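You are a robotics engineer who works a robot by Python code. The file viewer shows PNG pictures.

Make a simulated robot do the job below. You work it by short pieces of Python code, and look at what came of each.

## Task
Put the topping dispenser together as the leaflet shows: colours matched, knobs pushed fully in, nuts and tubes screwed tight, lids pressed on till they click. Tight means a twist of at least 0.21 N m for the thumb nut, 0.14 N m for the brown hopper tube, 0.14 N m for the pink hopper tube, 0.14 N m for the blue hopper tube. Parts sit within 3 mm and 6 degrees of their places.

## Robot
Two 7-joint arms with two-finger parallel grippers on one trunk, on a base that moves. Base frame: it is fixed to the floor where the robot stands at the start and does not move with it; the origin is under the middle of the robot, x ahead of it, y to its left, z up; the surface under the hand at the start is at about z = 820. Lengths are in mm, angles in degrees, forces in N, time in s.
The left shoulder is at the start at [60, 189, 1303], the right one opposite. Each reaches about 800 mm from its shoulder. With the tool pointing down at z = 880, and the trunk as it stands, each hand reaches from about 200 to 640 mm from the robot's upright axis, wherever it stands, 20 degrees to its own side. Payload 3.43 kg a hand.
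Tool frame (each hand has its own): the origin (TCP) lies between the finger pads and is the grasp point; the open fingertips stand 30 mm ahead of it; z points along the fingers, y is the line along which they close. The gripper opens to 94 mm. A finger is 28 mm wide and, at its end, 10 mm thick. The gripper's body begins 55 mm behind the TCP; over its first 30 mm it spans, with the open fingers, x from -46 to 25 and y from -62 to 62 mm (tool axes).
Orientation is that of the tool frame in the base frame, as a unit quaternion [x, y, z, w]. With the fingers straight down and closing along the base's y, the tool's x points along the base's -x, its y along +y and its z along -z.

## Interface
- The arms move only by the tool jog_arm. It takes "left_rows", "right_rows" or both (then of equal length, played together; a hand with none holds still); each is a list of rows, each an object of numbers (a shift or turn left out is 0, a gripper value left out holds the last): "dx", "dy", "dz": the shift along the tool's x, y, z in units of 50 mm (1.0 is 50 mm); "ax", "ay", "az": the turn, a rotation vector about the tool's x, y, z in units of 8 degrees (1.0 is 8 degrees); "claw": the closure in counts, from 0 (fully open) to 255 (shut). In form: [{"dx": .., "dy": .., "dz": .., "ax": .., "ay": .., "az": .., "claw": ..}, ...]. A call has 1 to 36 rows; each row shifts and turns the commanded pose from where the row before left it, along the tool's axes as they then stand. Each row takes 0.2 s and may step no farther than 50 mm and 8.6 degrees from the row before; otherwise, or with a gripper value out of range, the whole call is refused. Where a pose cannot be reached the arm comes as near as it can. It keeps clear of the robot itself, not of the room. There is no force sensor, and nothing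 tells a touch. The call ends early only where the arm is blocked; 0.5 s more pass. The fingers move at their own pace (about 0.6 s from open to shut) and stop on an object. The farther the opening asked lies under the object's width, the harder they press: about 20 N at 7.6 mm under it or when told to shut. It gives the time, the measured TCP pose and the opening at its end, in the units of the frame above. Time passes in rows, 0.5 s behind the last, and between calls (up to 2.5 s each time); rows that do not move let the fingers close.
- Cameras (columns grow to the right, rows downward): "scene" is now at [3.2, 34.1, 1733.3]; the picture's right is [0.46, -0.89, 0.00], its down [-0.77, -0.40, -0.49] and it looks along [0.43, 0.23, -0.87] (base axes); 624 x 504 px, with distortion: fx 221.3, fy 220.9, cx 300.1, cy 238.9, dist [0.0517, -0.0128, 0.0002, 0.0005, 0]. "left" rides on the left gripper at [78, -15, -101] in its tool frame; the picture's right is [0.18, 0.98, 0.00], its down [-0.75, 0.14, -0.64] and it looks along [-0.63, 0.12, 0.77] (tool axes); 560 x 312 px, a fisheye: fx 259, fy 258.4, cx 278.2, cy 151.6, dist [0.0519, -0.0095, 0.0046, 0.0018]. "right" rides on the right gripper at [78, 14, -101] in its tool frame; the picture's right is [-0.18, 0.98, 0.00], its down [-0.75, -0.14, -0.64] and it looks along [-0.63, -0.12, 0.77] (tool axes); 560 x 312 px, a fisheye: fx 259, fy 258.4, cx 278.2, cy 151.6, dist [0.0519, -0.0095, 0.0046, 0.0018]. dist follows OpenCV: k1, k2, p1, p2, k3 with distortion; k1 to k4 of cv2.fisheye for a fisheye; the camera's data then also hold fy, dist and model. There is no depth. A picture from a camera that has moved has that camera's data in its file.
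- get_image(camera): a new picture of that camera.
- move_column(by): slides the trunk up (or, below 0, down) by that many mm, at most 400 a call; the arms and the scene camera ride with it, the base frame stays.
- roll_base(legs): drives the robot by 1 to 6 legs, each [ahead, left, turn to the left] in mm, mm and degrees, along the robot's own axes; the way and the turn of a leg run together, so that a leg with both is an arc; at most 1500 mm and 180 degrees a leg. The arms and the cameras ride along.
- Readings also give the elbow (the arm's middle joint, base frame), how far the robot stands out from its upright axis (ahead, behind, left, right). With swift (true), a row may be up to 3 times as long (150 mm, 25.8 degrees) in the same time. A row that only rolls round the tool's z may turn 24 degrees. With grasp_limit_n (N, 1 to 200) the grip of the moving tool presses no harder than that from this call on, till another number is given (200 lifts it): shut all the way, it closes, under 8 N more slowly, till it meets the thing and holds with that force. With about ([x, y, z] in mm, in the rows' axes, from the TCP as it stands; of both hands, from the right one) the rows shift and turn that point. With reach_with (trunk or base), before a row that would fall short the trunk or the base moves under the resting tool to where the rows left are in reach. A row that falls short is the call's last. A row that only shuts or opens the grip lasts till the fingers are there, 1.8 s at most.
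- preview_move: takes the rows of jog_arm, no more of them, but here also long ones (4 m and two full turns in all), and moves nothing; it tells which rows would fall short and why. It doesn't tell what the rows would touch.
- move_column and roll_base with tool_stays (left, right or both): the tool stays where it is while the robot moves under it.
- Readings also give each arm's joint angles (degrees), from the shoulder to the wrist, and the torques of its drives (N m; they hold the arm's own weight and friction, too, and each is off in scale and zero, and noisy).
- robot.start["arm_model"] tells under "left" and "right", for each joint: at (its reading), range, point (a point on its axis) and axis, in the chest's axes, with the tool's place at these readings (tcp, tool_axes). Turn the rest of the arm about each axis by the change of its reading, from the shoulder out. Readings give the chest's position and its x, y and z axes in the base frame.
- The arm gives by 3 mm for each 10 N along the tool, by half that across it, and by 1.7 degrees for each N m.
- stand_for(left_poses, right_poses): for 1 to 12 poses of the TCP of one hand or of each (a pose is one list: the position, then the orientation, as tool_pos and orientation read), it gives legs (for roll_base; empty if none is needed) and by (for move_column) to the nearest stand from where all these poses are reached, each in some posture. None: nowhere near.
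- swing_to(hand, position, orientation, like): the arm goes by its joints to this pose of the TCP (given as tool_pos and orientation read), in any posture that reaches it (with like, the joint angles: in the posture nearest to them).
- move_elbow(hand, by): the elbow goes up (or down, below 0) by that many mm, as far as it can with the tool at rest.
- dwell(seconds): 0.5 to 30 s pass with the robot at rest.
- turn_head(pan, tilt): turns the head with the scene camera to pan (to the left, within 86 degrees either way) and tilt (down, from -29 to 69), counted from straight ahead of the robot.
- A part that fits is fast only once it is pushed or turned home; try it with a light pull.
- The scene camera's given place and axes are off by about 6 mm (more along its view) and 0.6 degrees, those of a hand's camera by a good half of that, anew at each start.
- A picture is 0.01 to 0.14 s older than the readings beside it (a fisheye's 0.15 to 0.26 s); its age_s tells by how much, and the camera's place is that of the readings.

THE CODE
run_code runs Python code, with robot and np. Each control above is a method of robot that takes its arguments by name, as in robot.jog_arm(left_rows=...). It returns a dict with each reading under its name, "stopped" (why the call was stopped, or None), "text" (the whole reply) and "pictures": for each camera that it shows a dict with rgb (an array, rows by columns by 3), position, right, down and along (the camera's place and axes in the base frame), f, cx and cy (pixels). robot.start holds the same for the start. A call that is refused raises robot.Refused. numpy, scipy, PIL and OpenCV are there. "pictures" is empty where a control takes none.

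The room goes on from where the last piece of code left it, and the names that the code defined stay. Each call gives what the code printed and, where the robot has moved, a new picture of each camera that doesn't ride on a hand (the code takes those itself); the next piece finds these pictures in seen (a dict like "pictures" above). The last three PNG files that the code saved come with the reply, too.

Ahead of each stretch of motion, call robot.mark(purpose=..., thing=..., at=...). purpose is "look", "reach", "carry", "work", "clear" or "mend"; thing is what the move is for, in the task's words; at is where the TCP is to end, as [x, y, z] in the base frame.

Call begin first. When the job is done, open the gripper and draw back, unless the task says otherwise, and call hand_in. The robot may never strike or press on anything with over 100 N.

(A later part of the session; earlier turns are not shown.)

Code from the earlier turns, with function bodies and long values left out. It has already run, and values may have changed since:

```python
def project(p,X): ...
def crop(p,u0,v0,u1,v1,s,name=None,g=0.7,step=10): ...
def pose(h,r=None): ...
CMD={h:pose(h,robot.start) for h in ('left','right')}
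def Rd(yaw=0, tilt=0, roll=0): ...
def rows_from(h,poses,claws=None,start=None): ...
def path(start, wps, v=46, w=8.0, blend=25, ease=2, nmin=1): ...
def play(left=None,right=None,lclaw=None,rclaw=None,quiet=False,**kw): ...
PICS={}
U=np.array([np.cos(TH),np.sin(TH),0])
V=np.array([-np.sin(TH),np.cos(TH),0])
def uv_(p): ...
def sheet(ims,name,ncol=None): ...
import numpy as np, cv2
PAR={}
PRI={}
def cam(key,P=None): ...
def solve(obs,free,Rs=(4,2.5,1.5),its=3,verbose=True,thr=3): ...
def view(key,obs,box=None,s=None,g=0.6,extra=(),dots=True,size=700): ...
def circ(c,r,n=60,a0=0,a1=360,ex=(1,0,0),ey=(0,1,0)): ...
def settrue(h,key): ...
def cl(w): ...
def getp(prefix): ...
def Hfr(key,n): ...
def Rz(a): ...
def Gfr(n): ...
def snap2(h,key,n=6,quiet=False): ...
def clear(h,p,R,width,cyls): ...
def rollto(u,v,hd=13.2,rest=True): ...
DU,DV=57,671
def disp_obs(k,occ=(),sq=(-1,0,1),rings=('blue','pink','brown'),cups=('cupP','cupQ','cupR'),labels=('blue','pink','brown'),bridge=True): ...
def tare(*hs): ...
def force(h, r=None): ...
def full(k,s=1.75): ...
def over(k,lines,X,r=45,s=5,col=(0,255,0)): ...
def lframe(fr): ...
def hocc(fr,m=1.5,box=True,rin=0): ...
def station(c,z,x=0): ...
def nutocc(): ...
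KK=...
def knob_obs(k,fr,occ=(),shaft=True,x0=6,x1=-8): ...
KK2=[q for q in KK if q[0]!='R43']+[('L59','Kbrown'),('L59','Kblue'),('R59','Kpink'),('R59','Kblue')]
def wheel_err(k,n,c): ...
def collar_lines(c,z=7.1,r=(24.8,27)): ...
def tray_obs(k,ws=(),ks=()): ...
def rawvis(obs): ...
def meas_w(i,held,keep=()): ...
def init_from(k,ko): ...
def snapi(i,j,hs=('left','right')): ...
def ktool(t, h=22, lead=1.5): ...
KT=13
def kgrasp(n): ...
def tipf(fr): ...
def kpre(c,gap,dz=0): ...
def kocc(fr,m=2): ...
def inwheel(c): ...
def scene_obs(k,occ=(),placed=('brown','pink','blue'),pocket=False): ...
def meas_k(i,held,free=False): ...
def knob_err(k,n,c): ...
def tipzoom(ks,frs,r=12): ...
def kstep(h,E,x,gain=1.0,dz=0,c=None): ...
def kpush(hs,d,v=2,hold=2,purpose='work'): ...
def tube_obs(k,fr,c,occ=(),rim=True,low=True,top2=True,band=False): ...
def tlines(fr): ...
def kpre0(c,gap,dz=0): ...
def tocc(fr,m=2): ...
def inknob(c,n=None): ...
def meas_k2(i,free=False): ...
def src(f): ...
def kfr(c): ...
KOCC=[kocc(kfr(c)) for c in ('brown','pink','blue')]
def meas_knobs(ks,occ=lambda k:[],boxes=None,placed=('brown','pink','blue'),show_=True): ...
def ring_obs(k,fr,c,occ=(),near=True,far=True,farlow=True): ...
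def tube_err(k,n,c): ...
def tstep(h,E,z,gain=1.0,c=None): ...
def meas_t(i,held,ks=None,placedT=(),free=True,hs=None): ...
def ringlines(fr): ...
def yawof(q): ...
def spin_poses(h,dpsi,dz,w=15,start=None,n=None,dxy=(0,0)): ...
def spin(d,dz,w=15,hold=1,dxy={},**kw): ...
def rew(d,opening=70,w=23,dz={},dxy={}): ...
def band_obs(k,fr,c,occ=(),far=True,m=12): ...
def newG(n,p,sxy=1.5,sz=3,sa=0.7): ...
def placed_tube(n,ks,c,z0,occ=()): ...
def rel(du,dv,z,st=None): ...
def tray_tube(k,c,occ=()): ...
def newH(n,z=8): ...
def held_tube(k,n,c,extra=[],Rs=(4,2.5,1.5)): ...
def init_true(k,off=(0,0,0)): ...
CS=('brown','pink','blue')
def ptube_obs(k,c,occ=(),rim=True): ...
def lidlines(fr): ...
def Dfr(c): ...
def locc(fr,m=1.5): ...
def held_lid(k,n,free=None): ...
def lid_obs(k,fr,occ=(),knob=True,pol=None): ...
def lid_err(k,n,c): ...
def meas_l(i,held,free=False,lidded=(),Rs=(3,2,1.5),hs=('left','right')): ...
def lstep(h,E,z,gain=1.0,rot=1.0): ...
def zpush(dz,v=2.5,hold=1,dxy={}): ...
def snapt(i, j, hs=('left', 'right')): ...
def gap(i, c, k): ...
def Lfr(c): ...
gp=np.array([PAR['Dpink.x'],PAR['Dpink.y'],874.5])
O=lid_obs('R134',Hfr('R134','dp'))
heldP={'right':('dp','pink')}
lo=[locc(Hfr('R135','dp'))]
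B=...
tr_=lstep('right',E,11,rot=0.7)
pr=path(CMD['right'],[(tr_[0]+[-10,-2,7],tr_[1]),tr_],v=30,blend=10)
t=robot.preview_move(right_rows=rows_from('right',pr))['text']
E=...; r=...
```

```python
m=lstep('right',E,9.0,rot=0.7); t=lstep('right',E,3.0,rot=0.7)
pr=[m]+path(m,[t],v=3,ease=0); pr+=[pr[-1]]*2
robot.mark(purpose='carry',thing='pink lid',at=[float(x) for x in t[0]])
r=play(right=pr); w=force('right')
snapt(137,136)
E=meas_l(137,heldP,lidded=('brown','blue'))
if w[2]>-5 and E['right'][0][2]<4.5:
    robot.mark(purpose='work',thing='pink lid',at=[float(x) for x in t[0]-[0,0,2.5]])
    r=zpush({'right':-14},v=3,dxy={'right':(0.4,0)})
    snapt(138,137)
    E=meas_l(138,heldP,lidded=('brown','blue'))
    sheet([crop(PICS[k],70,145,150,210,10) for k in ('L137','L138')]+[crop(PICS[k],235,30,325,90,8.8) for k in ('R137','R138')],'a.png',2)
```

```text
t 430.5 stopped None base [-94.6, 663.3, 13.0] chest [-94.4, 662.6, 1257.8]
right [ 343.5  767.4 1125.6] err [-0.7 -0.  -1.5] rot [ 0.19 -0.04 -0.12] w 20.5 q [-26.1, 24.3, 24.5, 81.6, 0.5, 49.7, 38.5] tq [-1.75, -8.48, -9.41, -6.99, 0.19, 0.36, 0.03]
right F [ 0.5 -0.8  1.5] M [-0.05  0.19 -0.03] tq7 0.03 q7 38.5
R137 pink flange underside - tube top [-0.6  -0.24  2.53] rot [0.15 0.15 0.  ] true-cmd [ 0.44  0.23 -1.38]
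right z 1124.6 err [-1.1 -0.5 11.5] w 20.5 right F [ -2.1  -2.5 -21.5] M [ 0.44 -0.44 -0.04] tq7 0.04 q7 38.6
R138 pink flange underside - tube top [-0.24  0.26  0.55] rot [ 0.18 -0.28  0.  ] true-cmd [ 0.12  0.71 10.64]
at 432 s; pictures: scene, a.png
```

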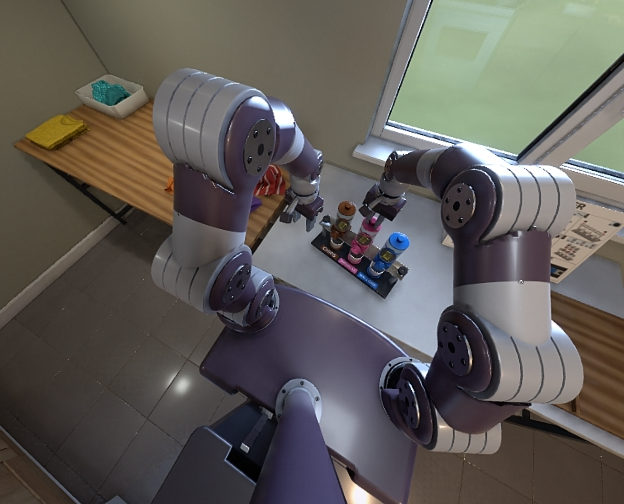

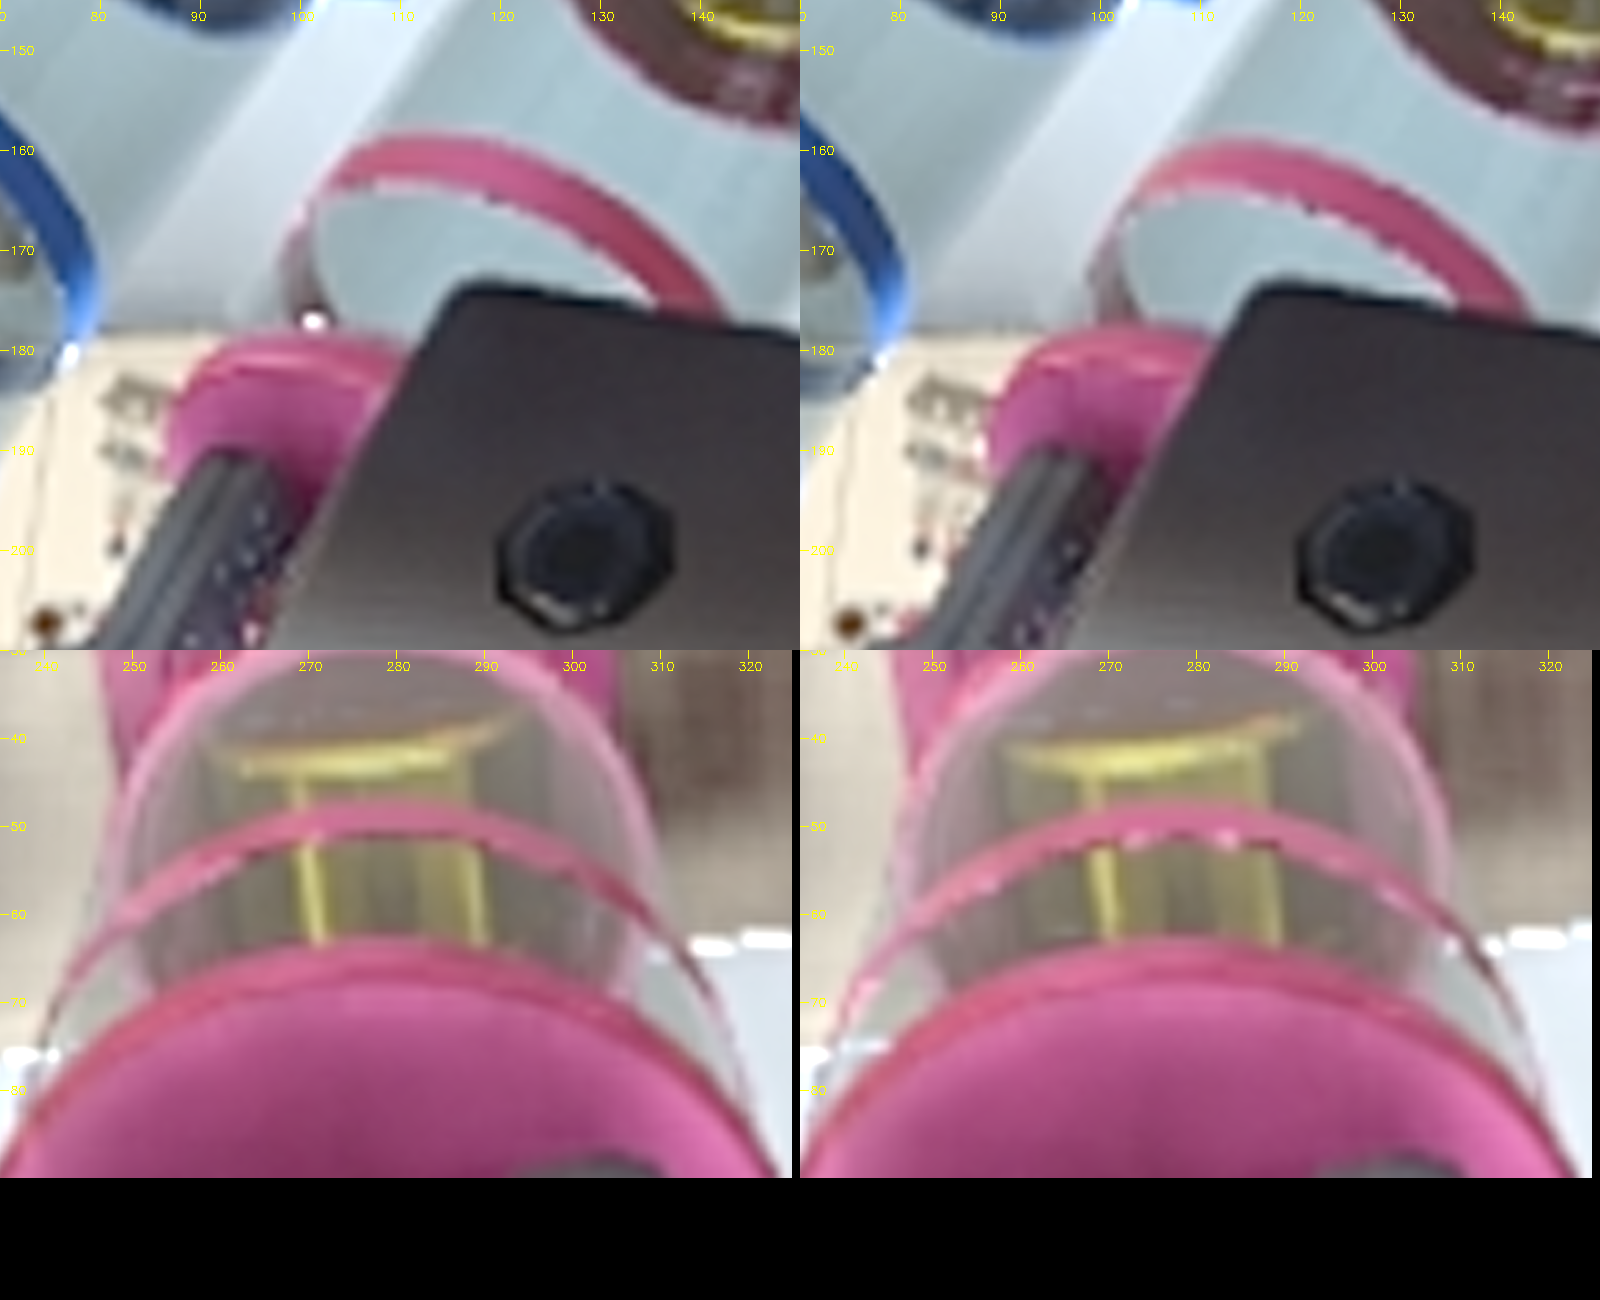

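```python
robot.mark(purpose='work',thing='pink lid',at=[float(x) for x in pose('right')[0]+[0,0,3.5]])
r=zpush({'right':15.3},v=6,dxy={'right':(-0.2,0)})
snapt(139,138)
for i in (138,139):
    kk='R%d'%i; ko='L%d'%i
    lo=[locc(Hfr(kk,'dp'))]+[locc(Lfr(c)) for c in ('brown','blue')]
    for k in (kk,ko):
        O=disp_obs(k,nutocc()+KOCC+lo+[tocc(Gfr('P'+c),1) for c in CS]+[hocc(Gfr('W'+c),4) for c in CS],sq=())+ptube_obs(k,'blue',occ=lo,rim=False)+ptube_obs(k,'brown',occ=lo,rim=False)
        solve(O,[k],Rs=(2.5,1.5),verbose=False)
    top=Hfr(kk,'dp')(PAR,np.array([[0,0,-PAR['Lm.t']]]))[0]; res=[]
    for z0 in (0,3.5):
        newG('Q',np.r_[top[:2],PAR['Ppink.z']+z0],sxy=0.3,sz=4,sa=0.1); O=band_obs(ko,Gfr('Q'),'pink',far=False)+band_obs(kk,Gfr('Q'),'pink',far=False)
        for o in O: o.R=None
        solve(O,['Q'],Rs=(2.5,2,1.5),verbose=False); res.append(round(PAR['Q.z'],1))
    print(i,'flange underside',round(top[2],1),'tube top',res)
sheet([crop(PICS[k],75,85,185,205,8) for k in ('L138','L139')],'a.png',2)
```

```text
right z 1127.9 err [-0.5 -0.7 -0.5] w 20.5 right F [-0.8 -1.4  1.8] M [0.19 0.17 0.01] tq7 -0.02 q7 38.5
138 flange underside 1086.7 tube top [np.float64(1086.6), np.float64(1086.5)]
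139 flange underside 1089.4 tube top [np.float64(1088.9), np.float64(1088.9)]
at 433 s; pictures: scene, a.png
```

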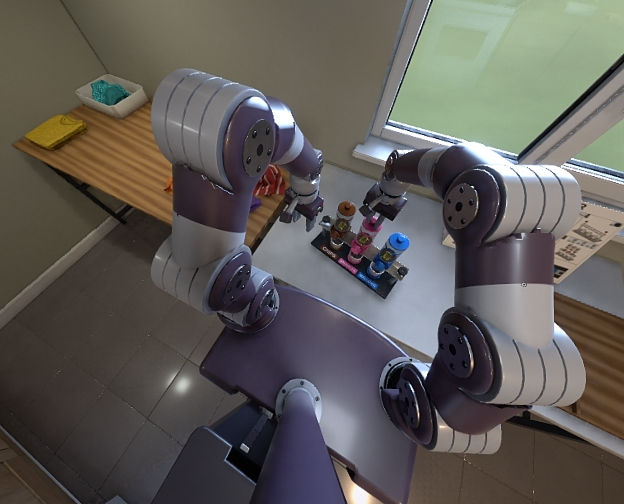

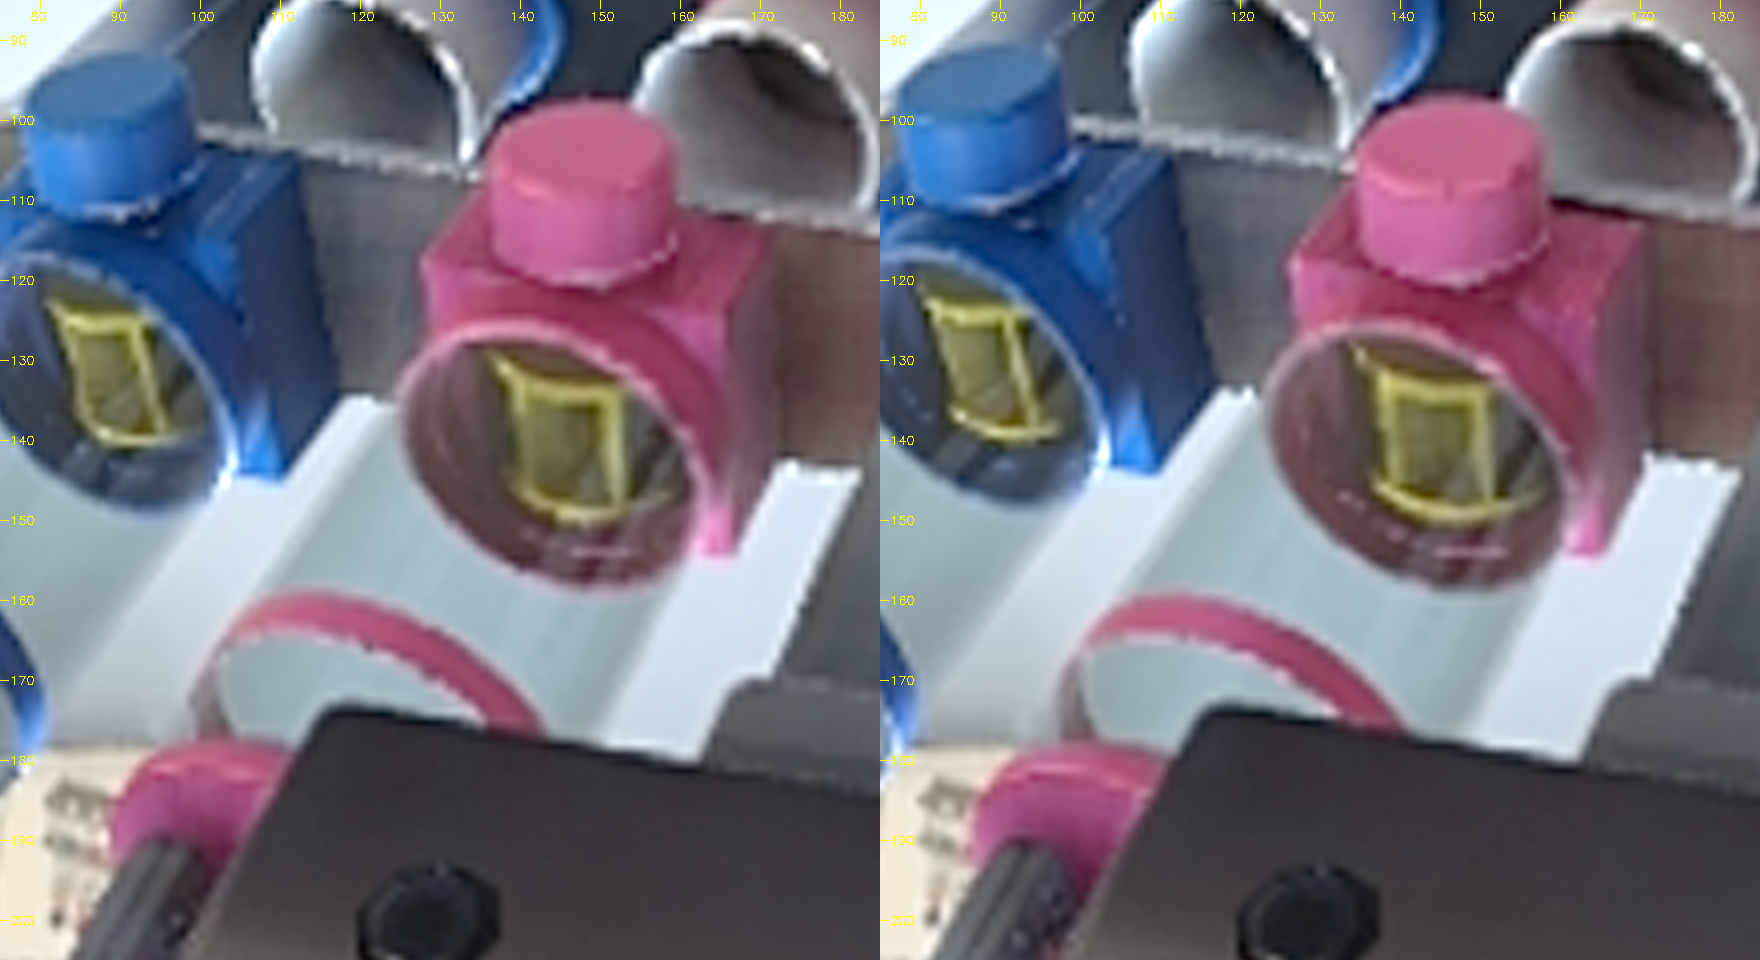

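```python
p,R=CMD['right']
q1=(p+[0,0,-1.5],Rz(2.0)*R); q=(p+[0,0,-5.0],Rz(2.8)*R)
end=np.array([215.,690.,1165.])
ps=path(q,[(q[0]*[1,1,0]+[-6,0,1152],q[1]),(np.array([285.,755.,1160.]),Rd(3)),(end,Rd(5))],v=30,blend=10)
pr=[q1,q,q,q,q]+ps
ck={c:(station(c,0)[:2],11,1109) for c in CS}; cy={c:(station(c,0)[:2],30,1091.3) for c in CS}
c1=[min(clear('right',p_,R_,50,ck).values()) for p_,R_ in pr]; c2=[min(clear('right',p_,R_,50,cy).values()) for p_,R_ in pr]; print(c1,c2)
t=robot.preview_move(right_rows=rows_from('right',pr))['text']; print(t)
if 'every row' in t and min(c1)>8:
    robot.mark(purpose='clear',thing='pink lid',at=[float(x) for x in end])
    r=play(right=pr+[pr[-1]],rclaw=[None,None,None,cl(50)])
    snap2('left','L140'); snap2('right','R140')
    sheet([full('L140',3),full('R140',3)],'a.png',1)
```

```text
[13.3, 13.3, 13.3, 13.3, 13.3, 13.4, 15.9, 21.5, 37.3, 54.5, 70.4, 86.4, 99.0, 105.6] [5.5, 2.0, 2.0, 2.0, 2.0, 10.4, 26.3, 33.9, 39.6, 50.3, 62.7, 76.6, 88.0, 94.1]
every row is in reach
t 436.3 stopped None base [-94.7, 663.3, 13.0] chest [-95.7, 662.3, 1260.6]
right [ 215.1  690.1 1164.6] err [ 0.1  0.1 -0.4] rot [ 0.12 -0.11 -0.07] w 50.4 q [-30.6, -6.0, 31.0, 113.3, -0.1, 41.5, 38.8] tq [-1.29, -3.42, -7.41, -6.16, 0.26, 0.16, -0.01]
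L140 tool-cmd [ 0.2 -0.6 -0.3] camtcp-cmd [ 1.8 -1.1 -0.6]
R140 tool-cmd [ 0.1  0.1 -0.4] camtcp-cmd [ 0.3  0.8 -1.4]
at 436 s; pictures: scene, a.png
```

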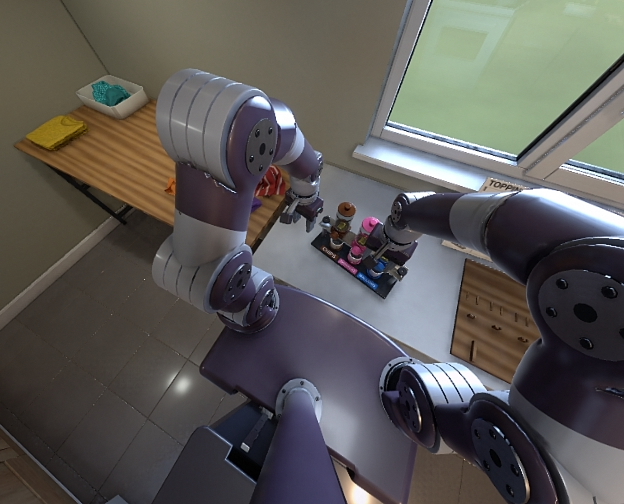

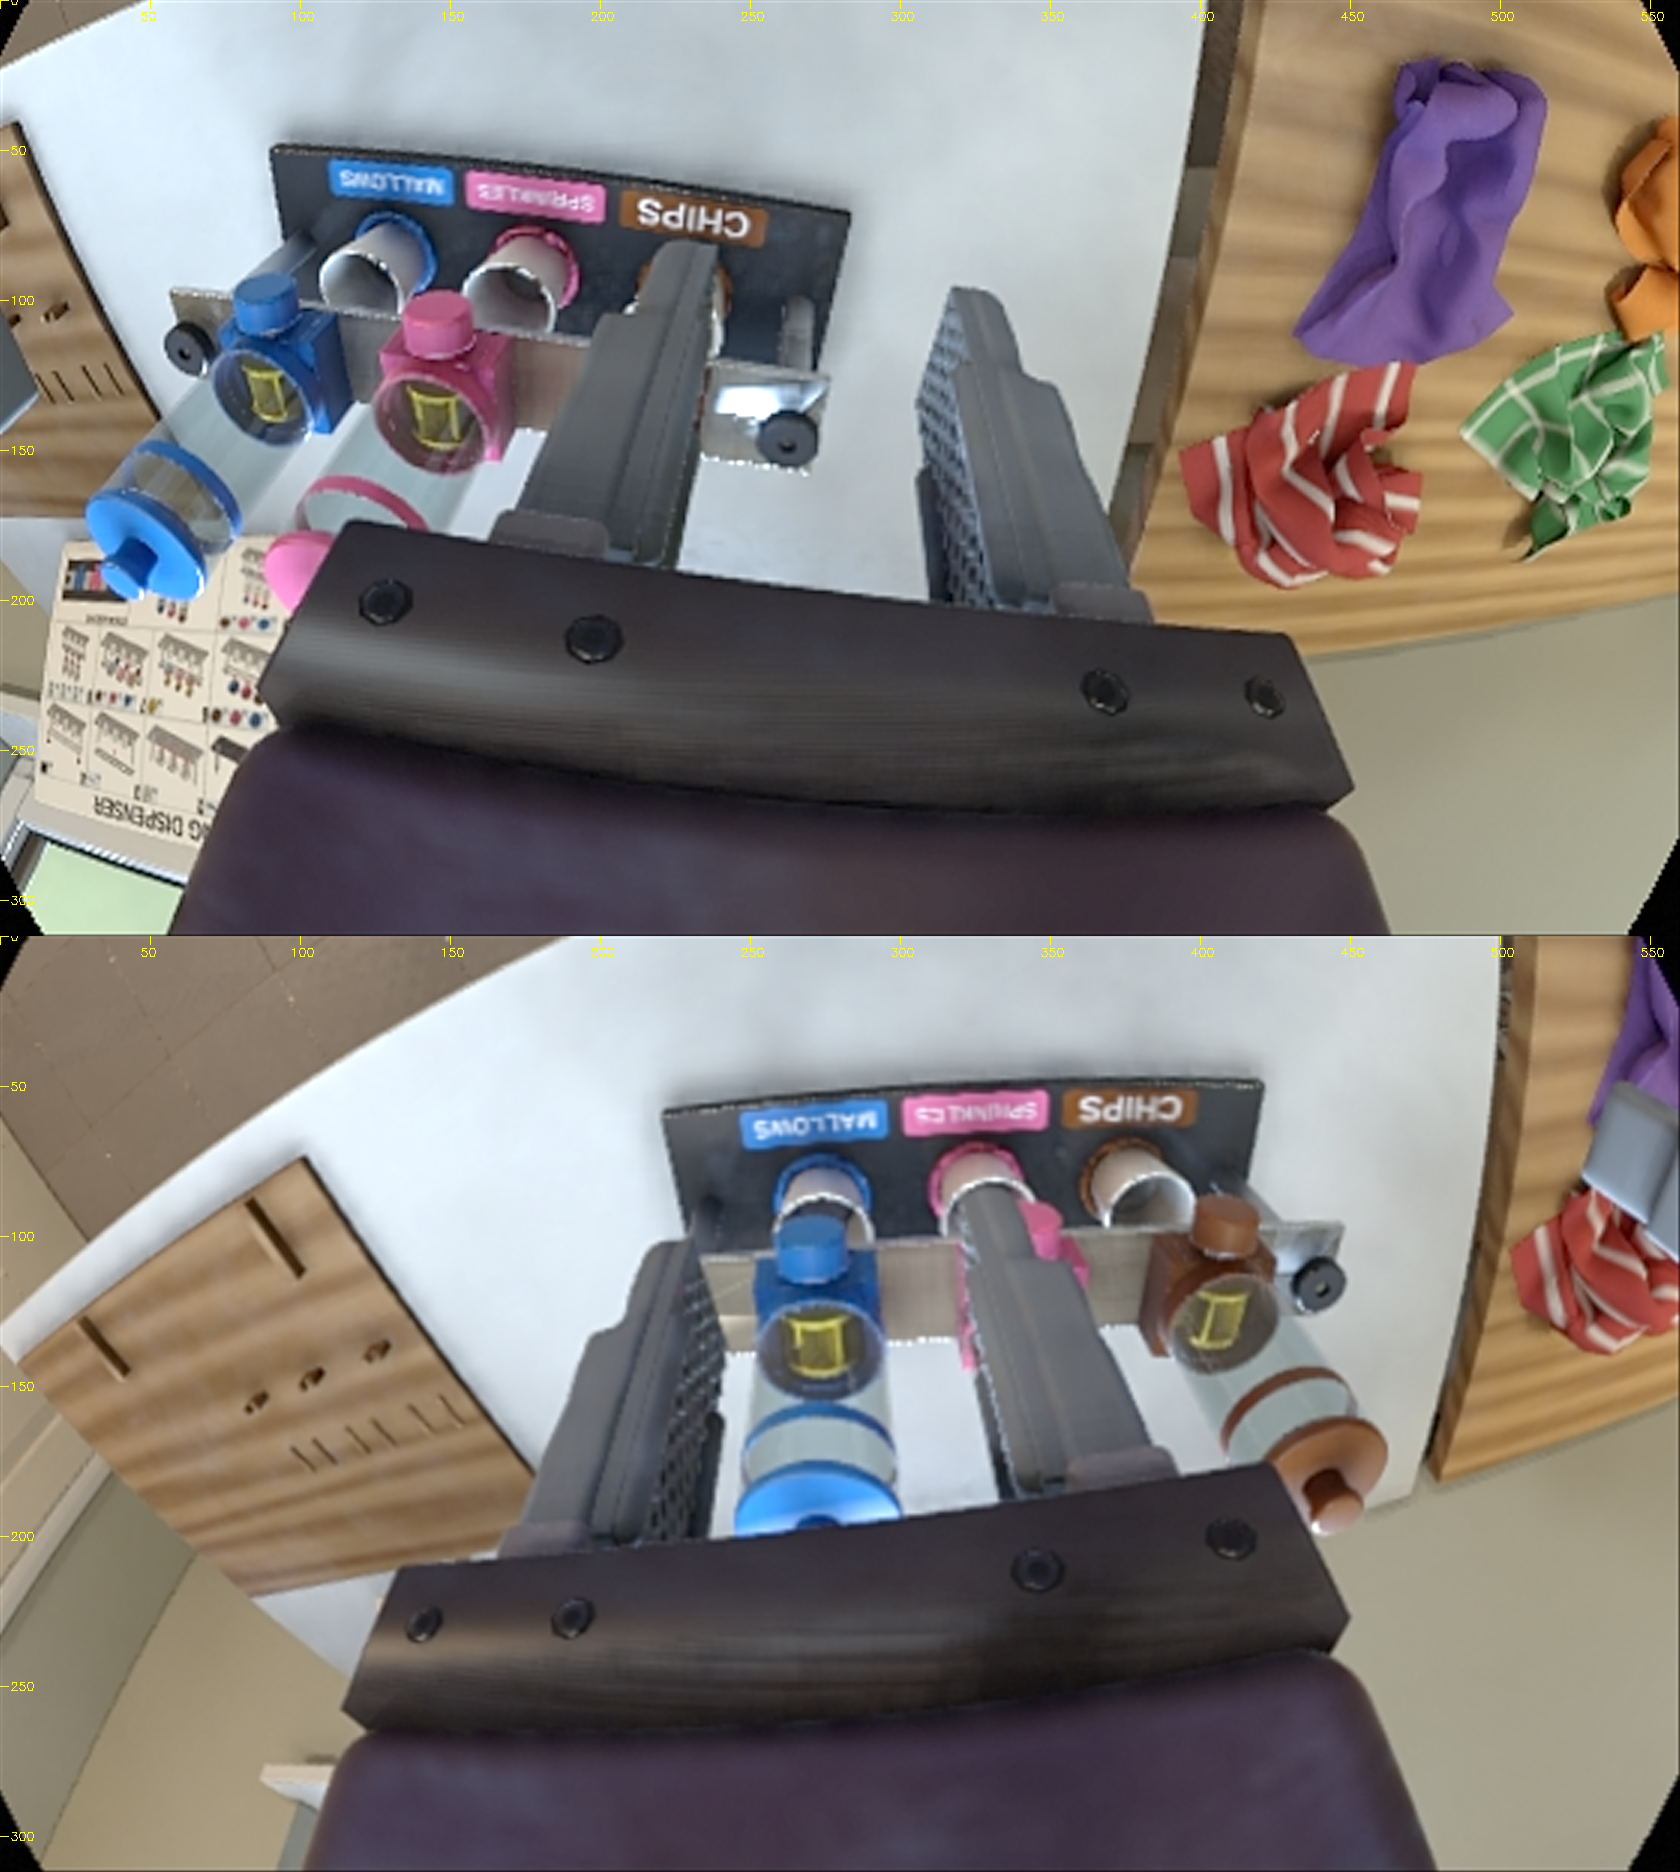

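```python
PAR['Wpink.yaw']=-1; PRI['Wpink.yaw']=(-1,3)
init_true('L140',(1.2,0,-0.3)); init_true('R140',(0,0.8,-0.8))
meas_l(140,{},lidded=CS,free=True)
B=[];LB=[]
for k,cs in (('L140',('pink','blue')),('R140',('brown','blue'))):
    for c in cs:
        o=knob_obs(k,kfr(c),occ=[hocc(Gfr('W'+c2),0.5) for c2 in CS],shaft=False); l=lid_obs(k,Lfr(c),knob=False); B+=o; LB+=l; PICS[k]['obs']=PICS[k]['obs']+o+l
solve(B,['N'+c for c in CS],Rs=(2,1.5),verbose=False); print([getp('N'+c) for c in CS])
solve(LB,['G'+c for c in CS],Rs=(2,1.5),verbose=False); print([getp('G'+c) for c in CS])
sheet([view('L140',PICS['L140']['obs'],(10,40,290,215),5.4),view('R140',PICS['R140']['obs'],(200,40,480,215),5.4)],'a.png',1)
sheet([crop(PICS['R110'],0,10,90,290,5,step=0)[::1].transpose(1,0,2)[:,::-1].copy(), np.ascontiguousarray(crop(PICS['R120'],410,90,560,200,9,step=0)[::-1,::-1])],'b.png',1)
```

```text
brown [   1.14    0.65 1086.71] housing [  1.2    1.27 976.32] -0.2
pink [   0.5    -0.06 1086.22] housing [  0.06   0.24 976.24] -0.2
blue [   1.14    0.11 1086.02] housing [  0.39   0.11 976.37] -0.9
['gap=5.26 y=-0.15 z=0.00', 'gap=5.21 y=-0.32 z=0.07', 'gap=4.80 y=-0.09 z=-0.13']
['gap=-0.78', 'gap=0.30', 'gap=0.22']
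at 436 s; pictures: a.png, b.png
```

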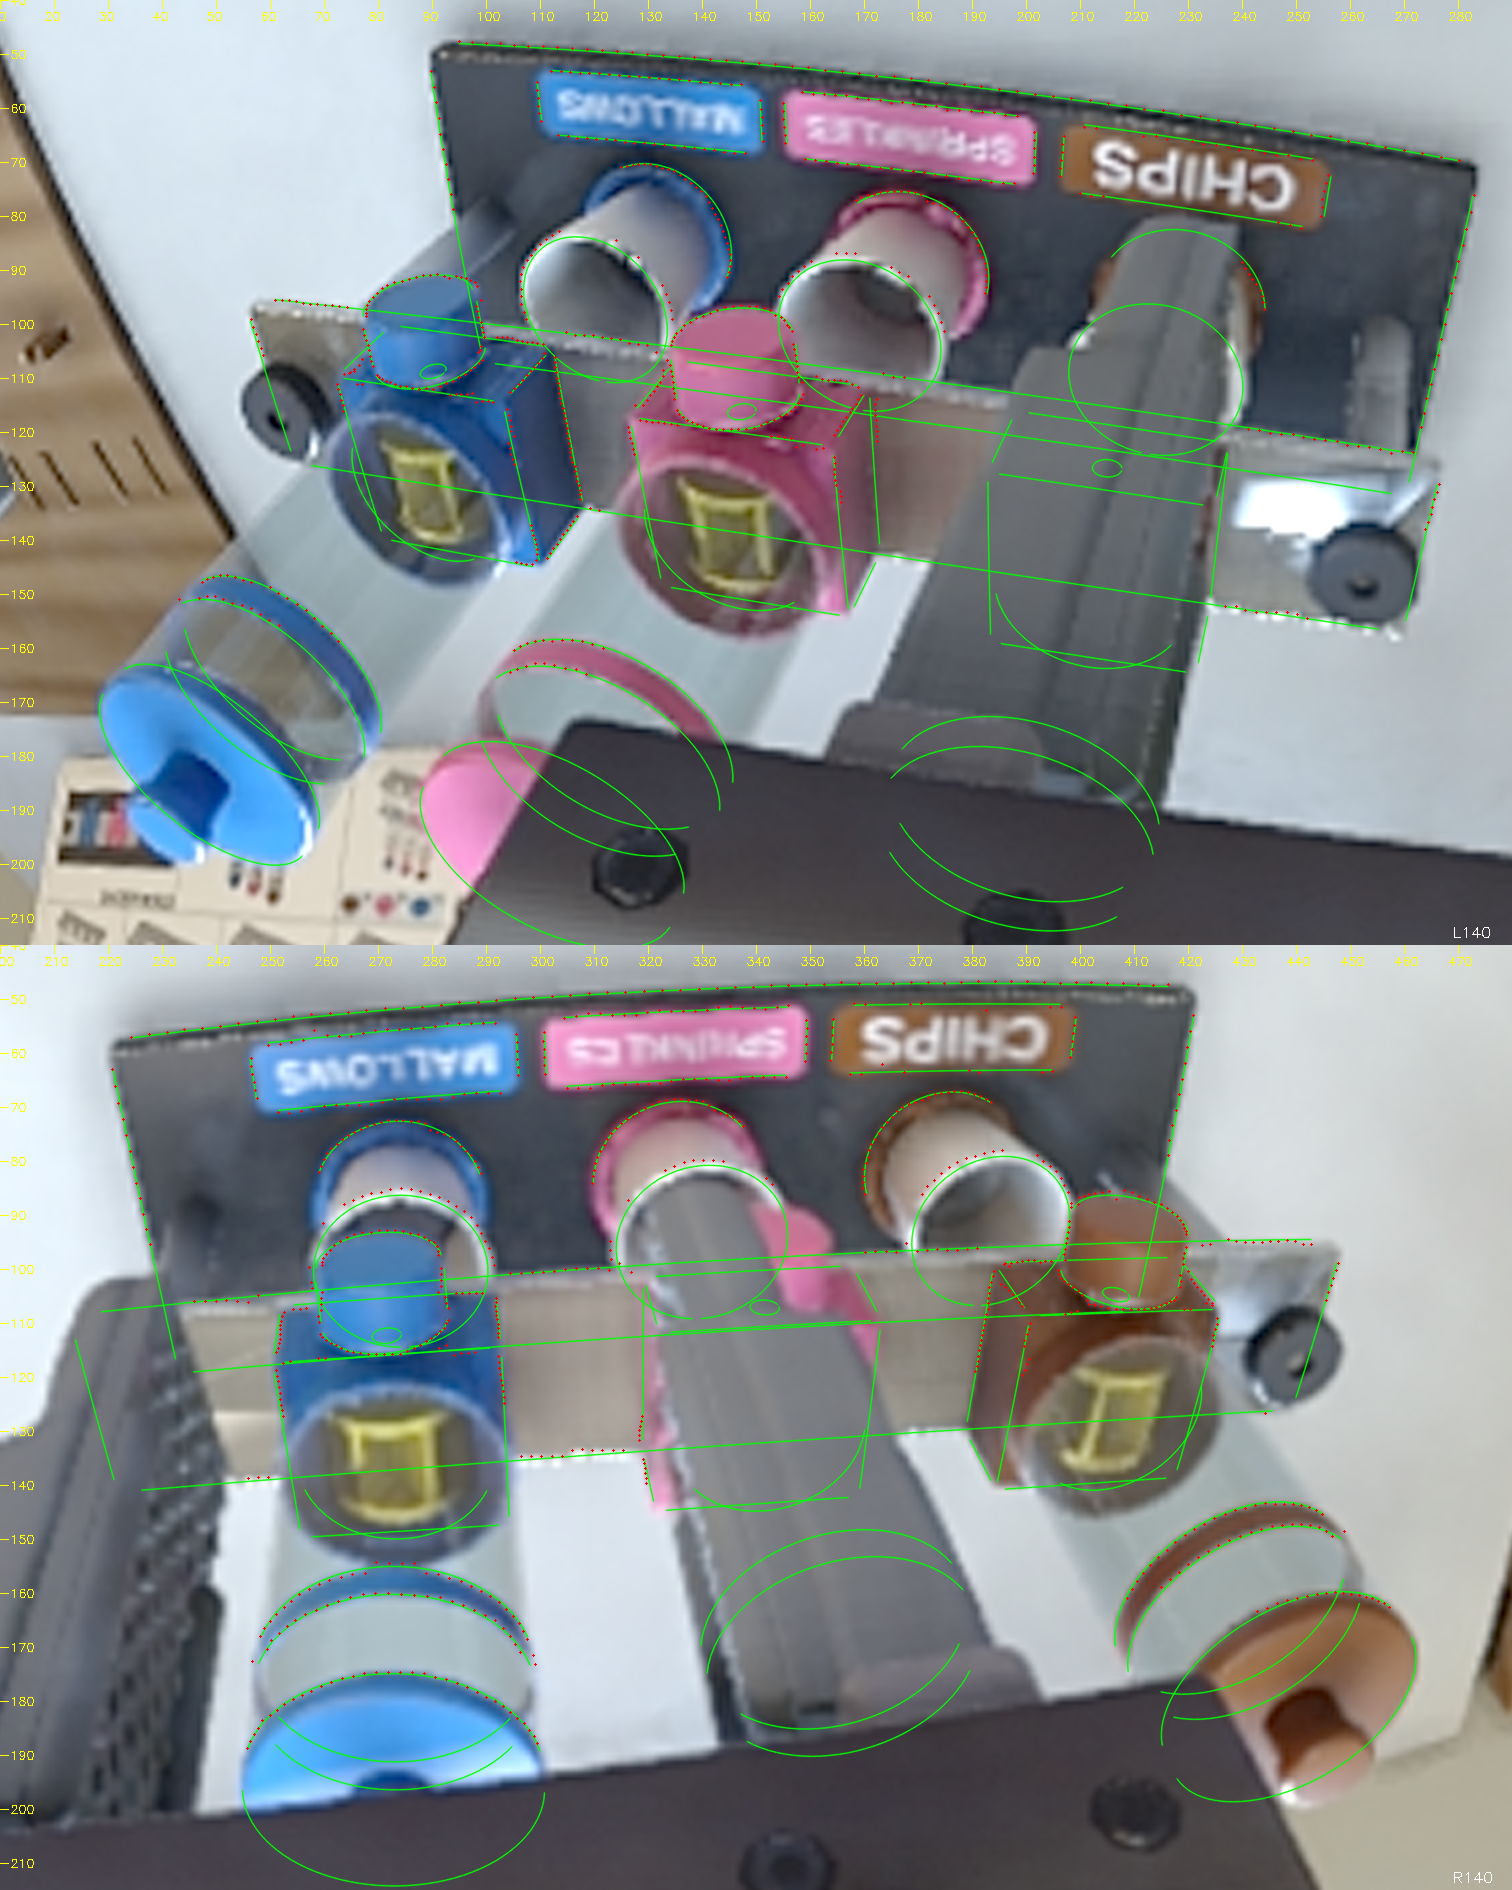

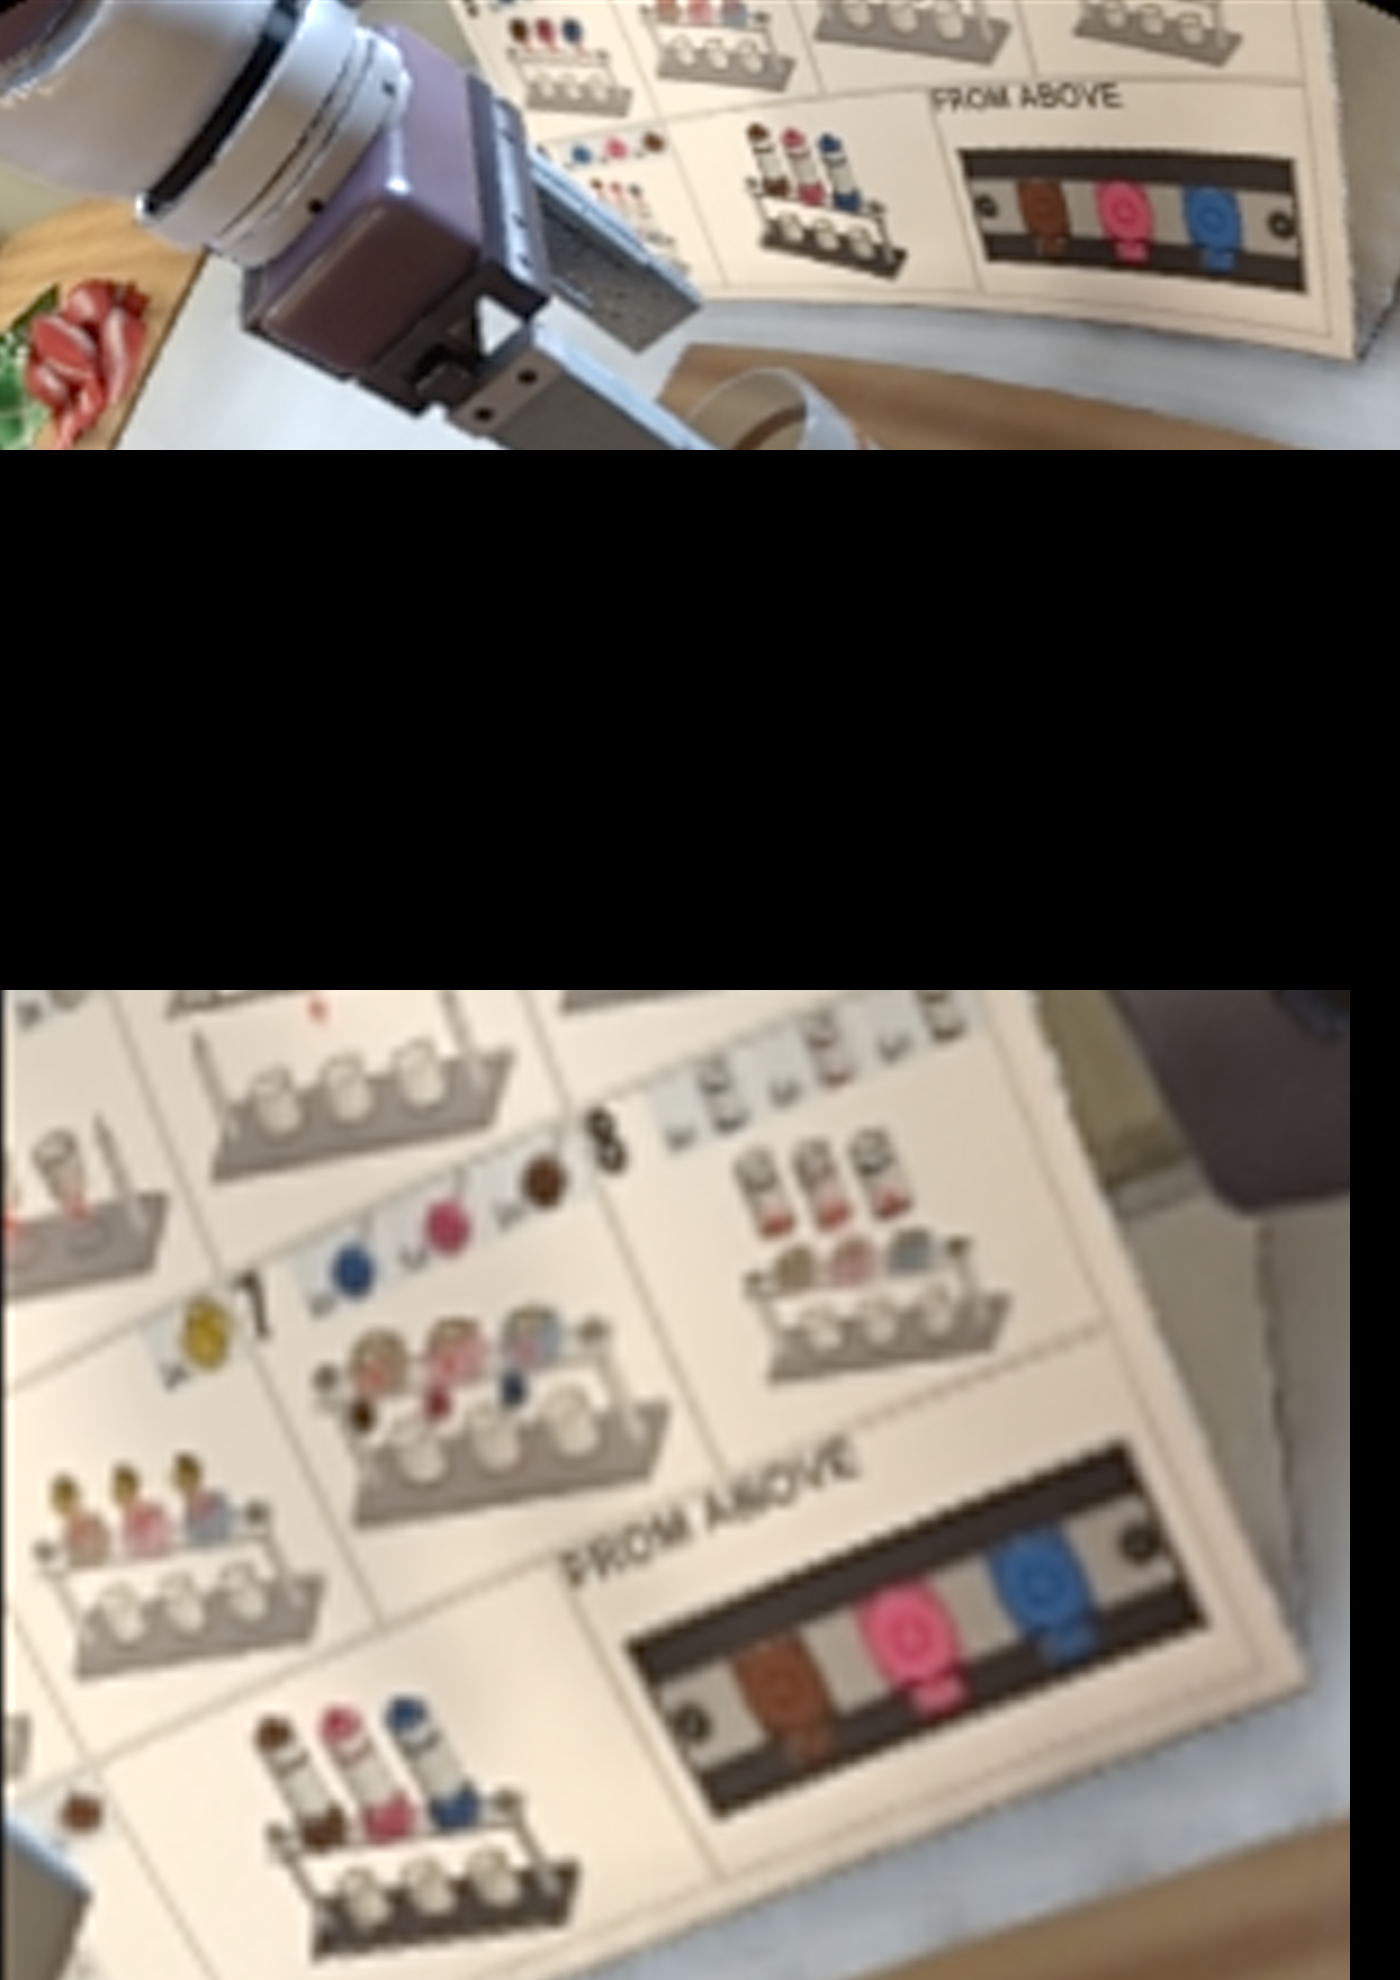

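```python
def neck(k,c,r=14,s=15,g=0.5,lines=False):
    X=kfr(c)(PAR,np.array([[2.,0,0]]))[0]; u,v=project(cam(k),X); u0,v0=int(u-r),int(v-r)
    im=crop(PICS[k],u0,v0,u0+2*r,v0+2*r,s,g=g,step=0); cv2.putText(im,k+' '+c,(5,20),0,0.6,(255,255,0),2); return im
cand=[]
for k in PICS:
    if k[0] in 'LR' and k[1:].isdigit() and int(k[1:])>=99:
        o=cam(k)['position']
        for c in CS:
            X=station(c,967.8,-30.5); d=X-o; u,v=project(cam(k),X)
            if 8<u<552 and 4<v<175 and abs(d[0])<0.16*np.linalg.norm(d): cand.append((round(np.linalg.norm(d)),round(d[0]),k,c))
print(sorted(cand))
sel=[(k,c) for _,_,k,c in sorted(cand)[:12]]
sheet([neck(k,c) for k,c in sel],'a.png',4)
print(KK,KK2,KT if len(str(KT))<300 else '')
```

```text
[(231, 26, 'L107', 'pink'), (233, 7, 'L108', 'pink'), (242, -5, 'L105', 'pink'), (261, 42, 'L131', 'brown'), (267, 25, 'L107', 'blue'), (270, 33, 'L119', 'brown'), (275, 6, 'L108', 'blue'), (284, -5, 'L105', 'brown'), (319, 49, 'R127', 'brown'), (319, 50, 'R128', 'brown'), (320, 49, 'R131', 'brown')]
[('L17', 'Kpink'), ('L33', 'Kpink'), ('L33', 'Kblue'), ('L33', 'Kbrown'), ('L4', 'Kpink'), ('L4', 'Kblue'), ('L4', 'Kbrown'), ('R11', 'Kpink'), ('R11', 'Kblue'), ('R6', 'Kblue'), ('R6', 'Kbrown'), ('R43', 'Kbrown')] [('L17', 'Kpink'), ('L33', 'Kpink'), ('L33', 'Kblue'), ('L33', 'Kbrown'), ('L4', 'Kpink'), ('L4', 'Kblue'), ('L4', 'Kbrown'), ('R11', 'Kpink'), ('R11', 'Kblue'), ('R6', 'Kblue'), ('R6', 'Kbrown'), ('L59', 'Kbrown'), ('L59', 'Kblue'), ('R59', 'Kpink'), ('R59', 'Kblue')] 13
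at 436 s; pictures: a.png
```

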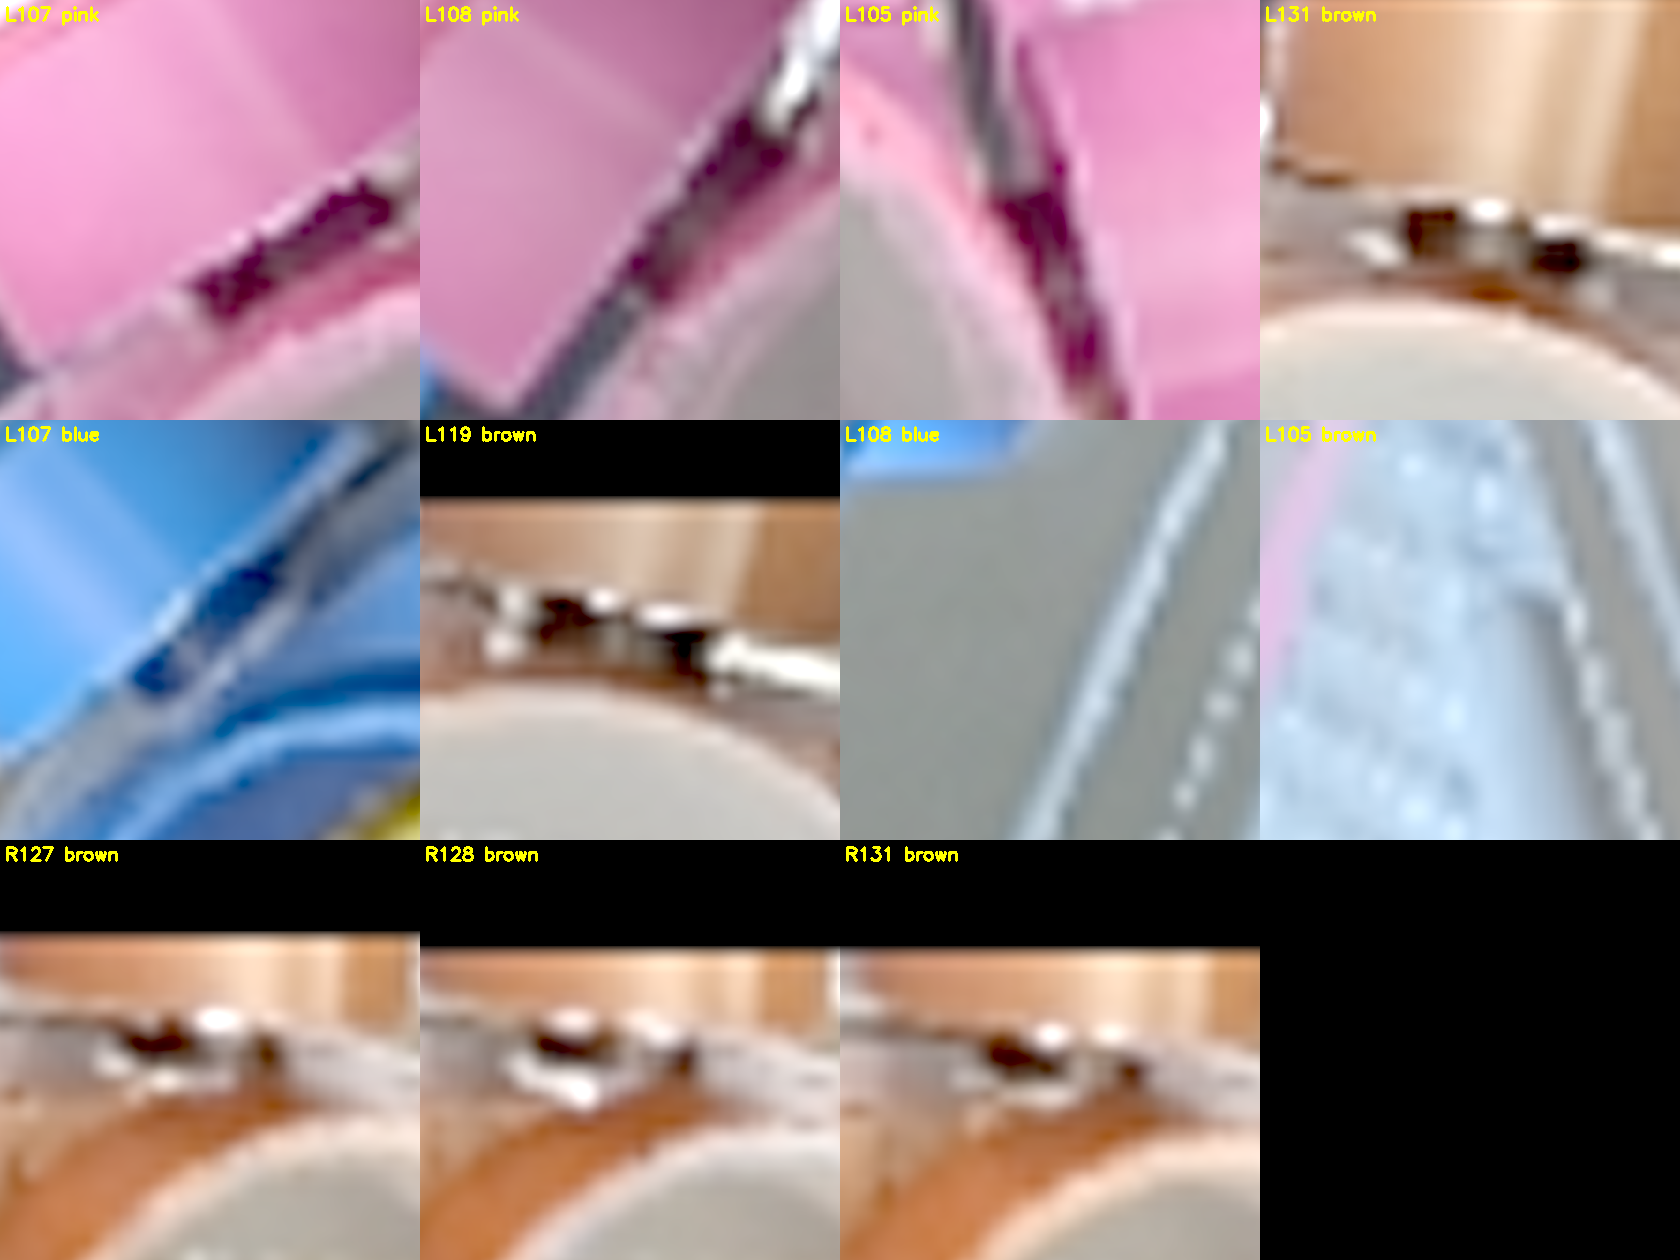

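```python
def klines(fr,ln,rn=6.8):
    ex,ey=(0,1,0),(0,0,1)
    return [fr(PAR,circ([ln,0,0],rn,ex=ex,ey=ey)),fr(PAR,circ([0,0,0],15.4,ex=ex,ey=ey))]
cand=[]
for k in PICS:
    if k[0] in 'LR' and k[1:].isdigit() and int(k[1:])<80 and k+'.x' in PAR:
        o=cam(k)['position']
        for c in CS:
            O,M=lframe(Gfr('K'+c)); ol=M@(o-O); u,v=project(cam(k),O); d=np.linalg.norm(ol)
            if 15<u<545 and 12<v<170 and ol[0]>-0.02*d and ol[0]<0.6*d and d<330: cand.append((round(d),round(ol[0]/d,2),k,c))
print(sorted(cand))
ims=[]
for d,_,k,c in sorted(cand)[:8]:
    fr=Gfr('K'+c); X=fr(PAR,np.array([[4.,0,0]]))[0]; r_=int(259*20/d); 
    ims.append(over(k,[],X,r=r_,s=220/r_)); ims.append(over(k,klines(fr,5),X,r=r_,s=220/r_))
sheet(ims,'a.png',4)
```

```text
[(188, np.float64(0.51), 'L73', 'brown'), (189, np.float64(0.5), 'R61', 'pink'), (190, np.float64(0.5), 'R71', 'blue'), (195, np.float64(0.47), 'L72', 'brown'), (198, np.float64(0.48), 'R70', 'blue'), (200, np.float64(0.46), 'R60', 'pink'), (231, np.float64(0.43), 'L73', 'blue'), (235, np.float64(0.41), 'R61', 'blue'), (236, np.float64(0.4), 'R71', 'brown'), (237, np.float64(0.4), 'L72', 'blue'), (242, np.float64(0.38), 'R70', 'brown'), (244, np.float64(0.39), 'R60', 'blue'), (317, np.float64(0.29), 'R59', 'pink'), (317, np.float64(0.3), 'R69', 'blue'), (323, np.float64(0.02), 'R72', 'pink')]
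at 436 s; pictures: a.png
```

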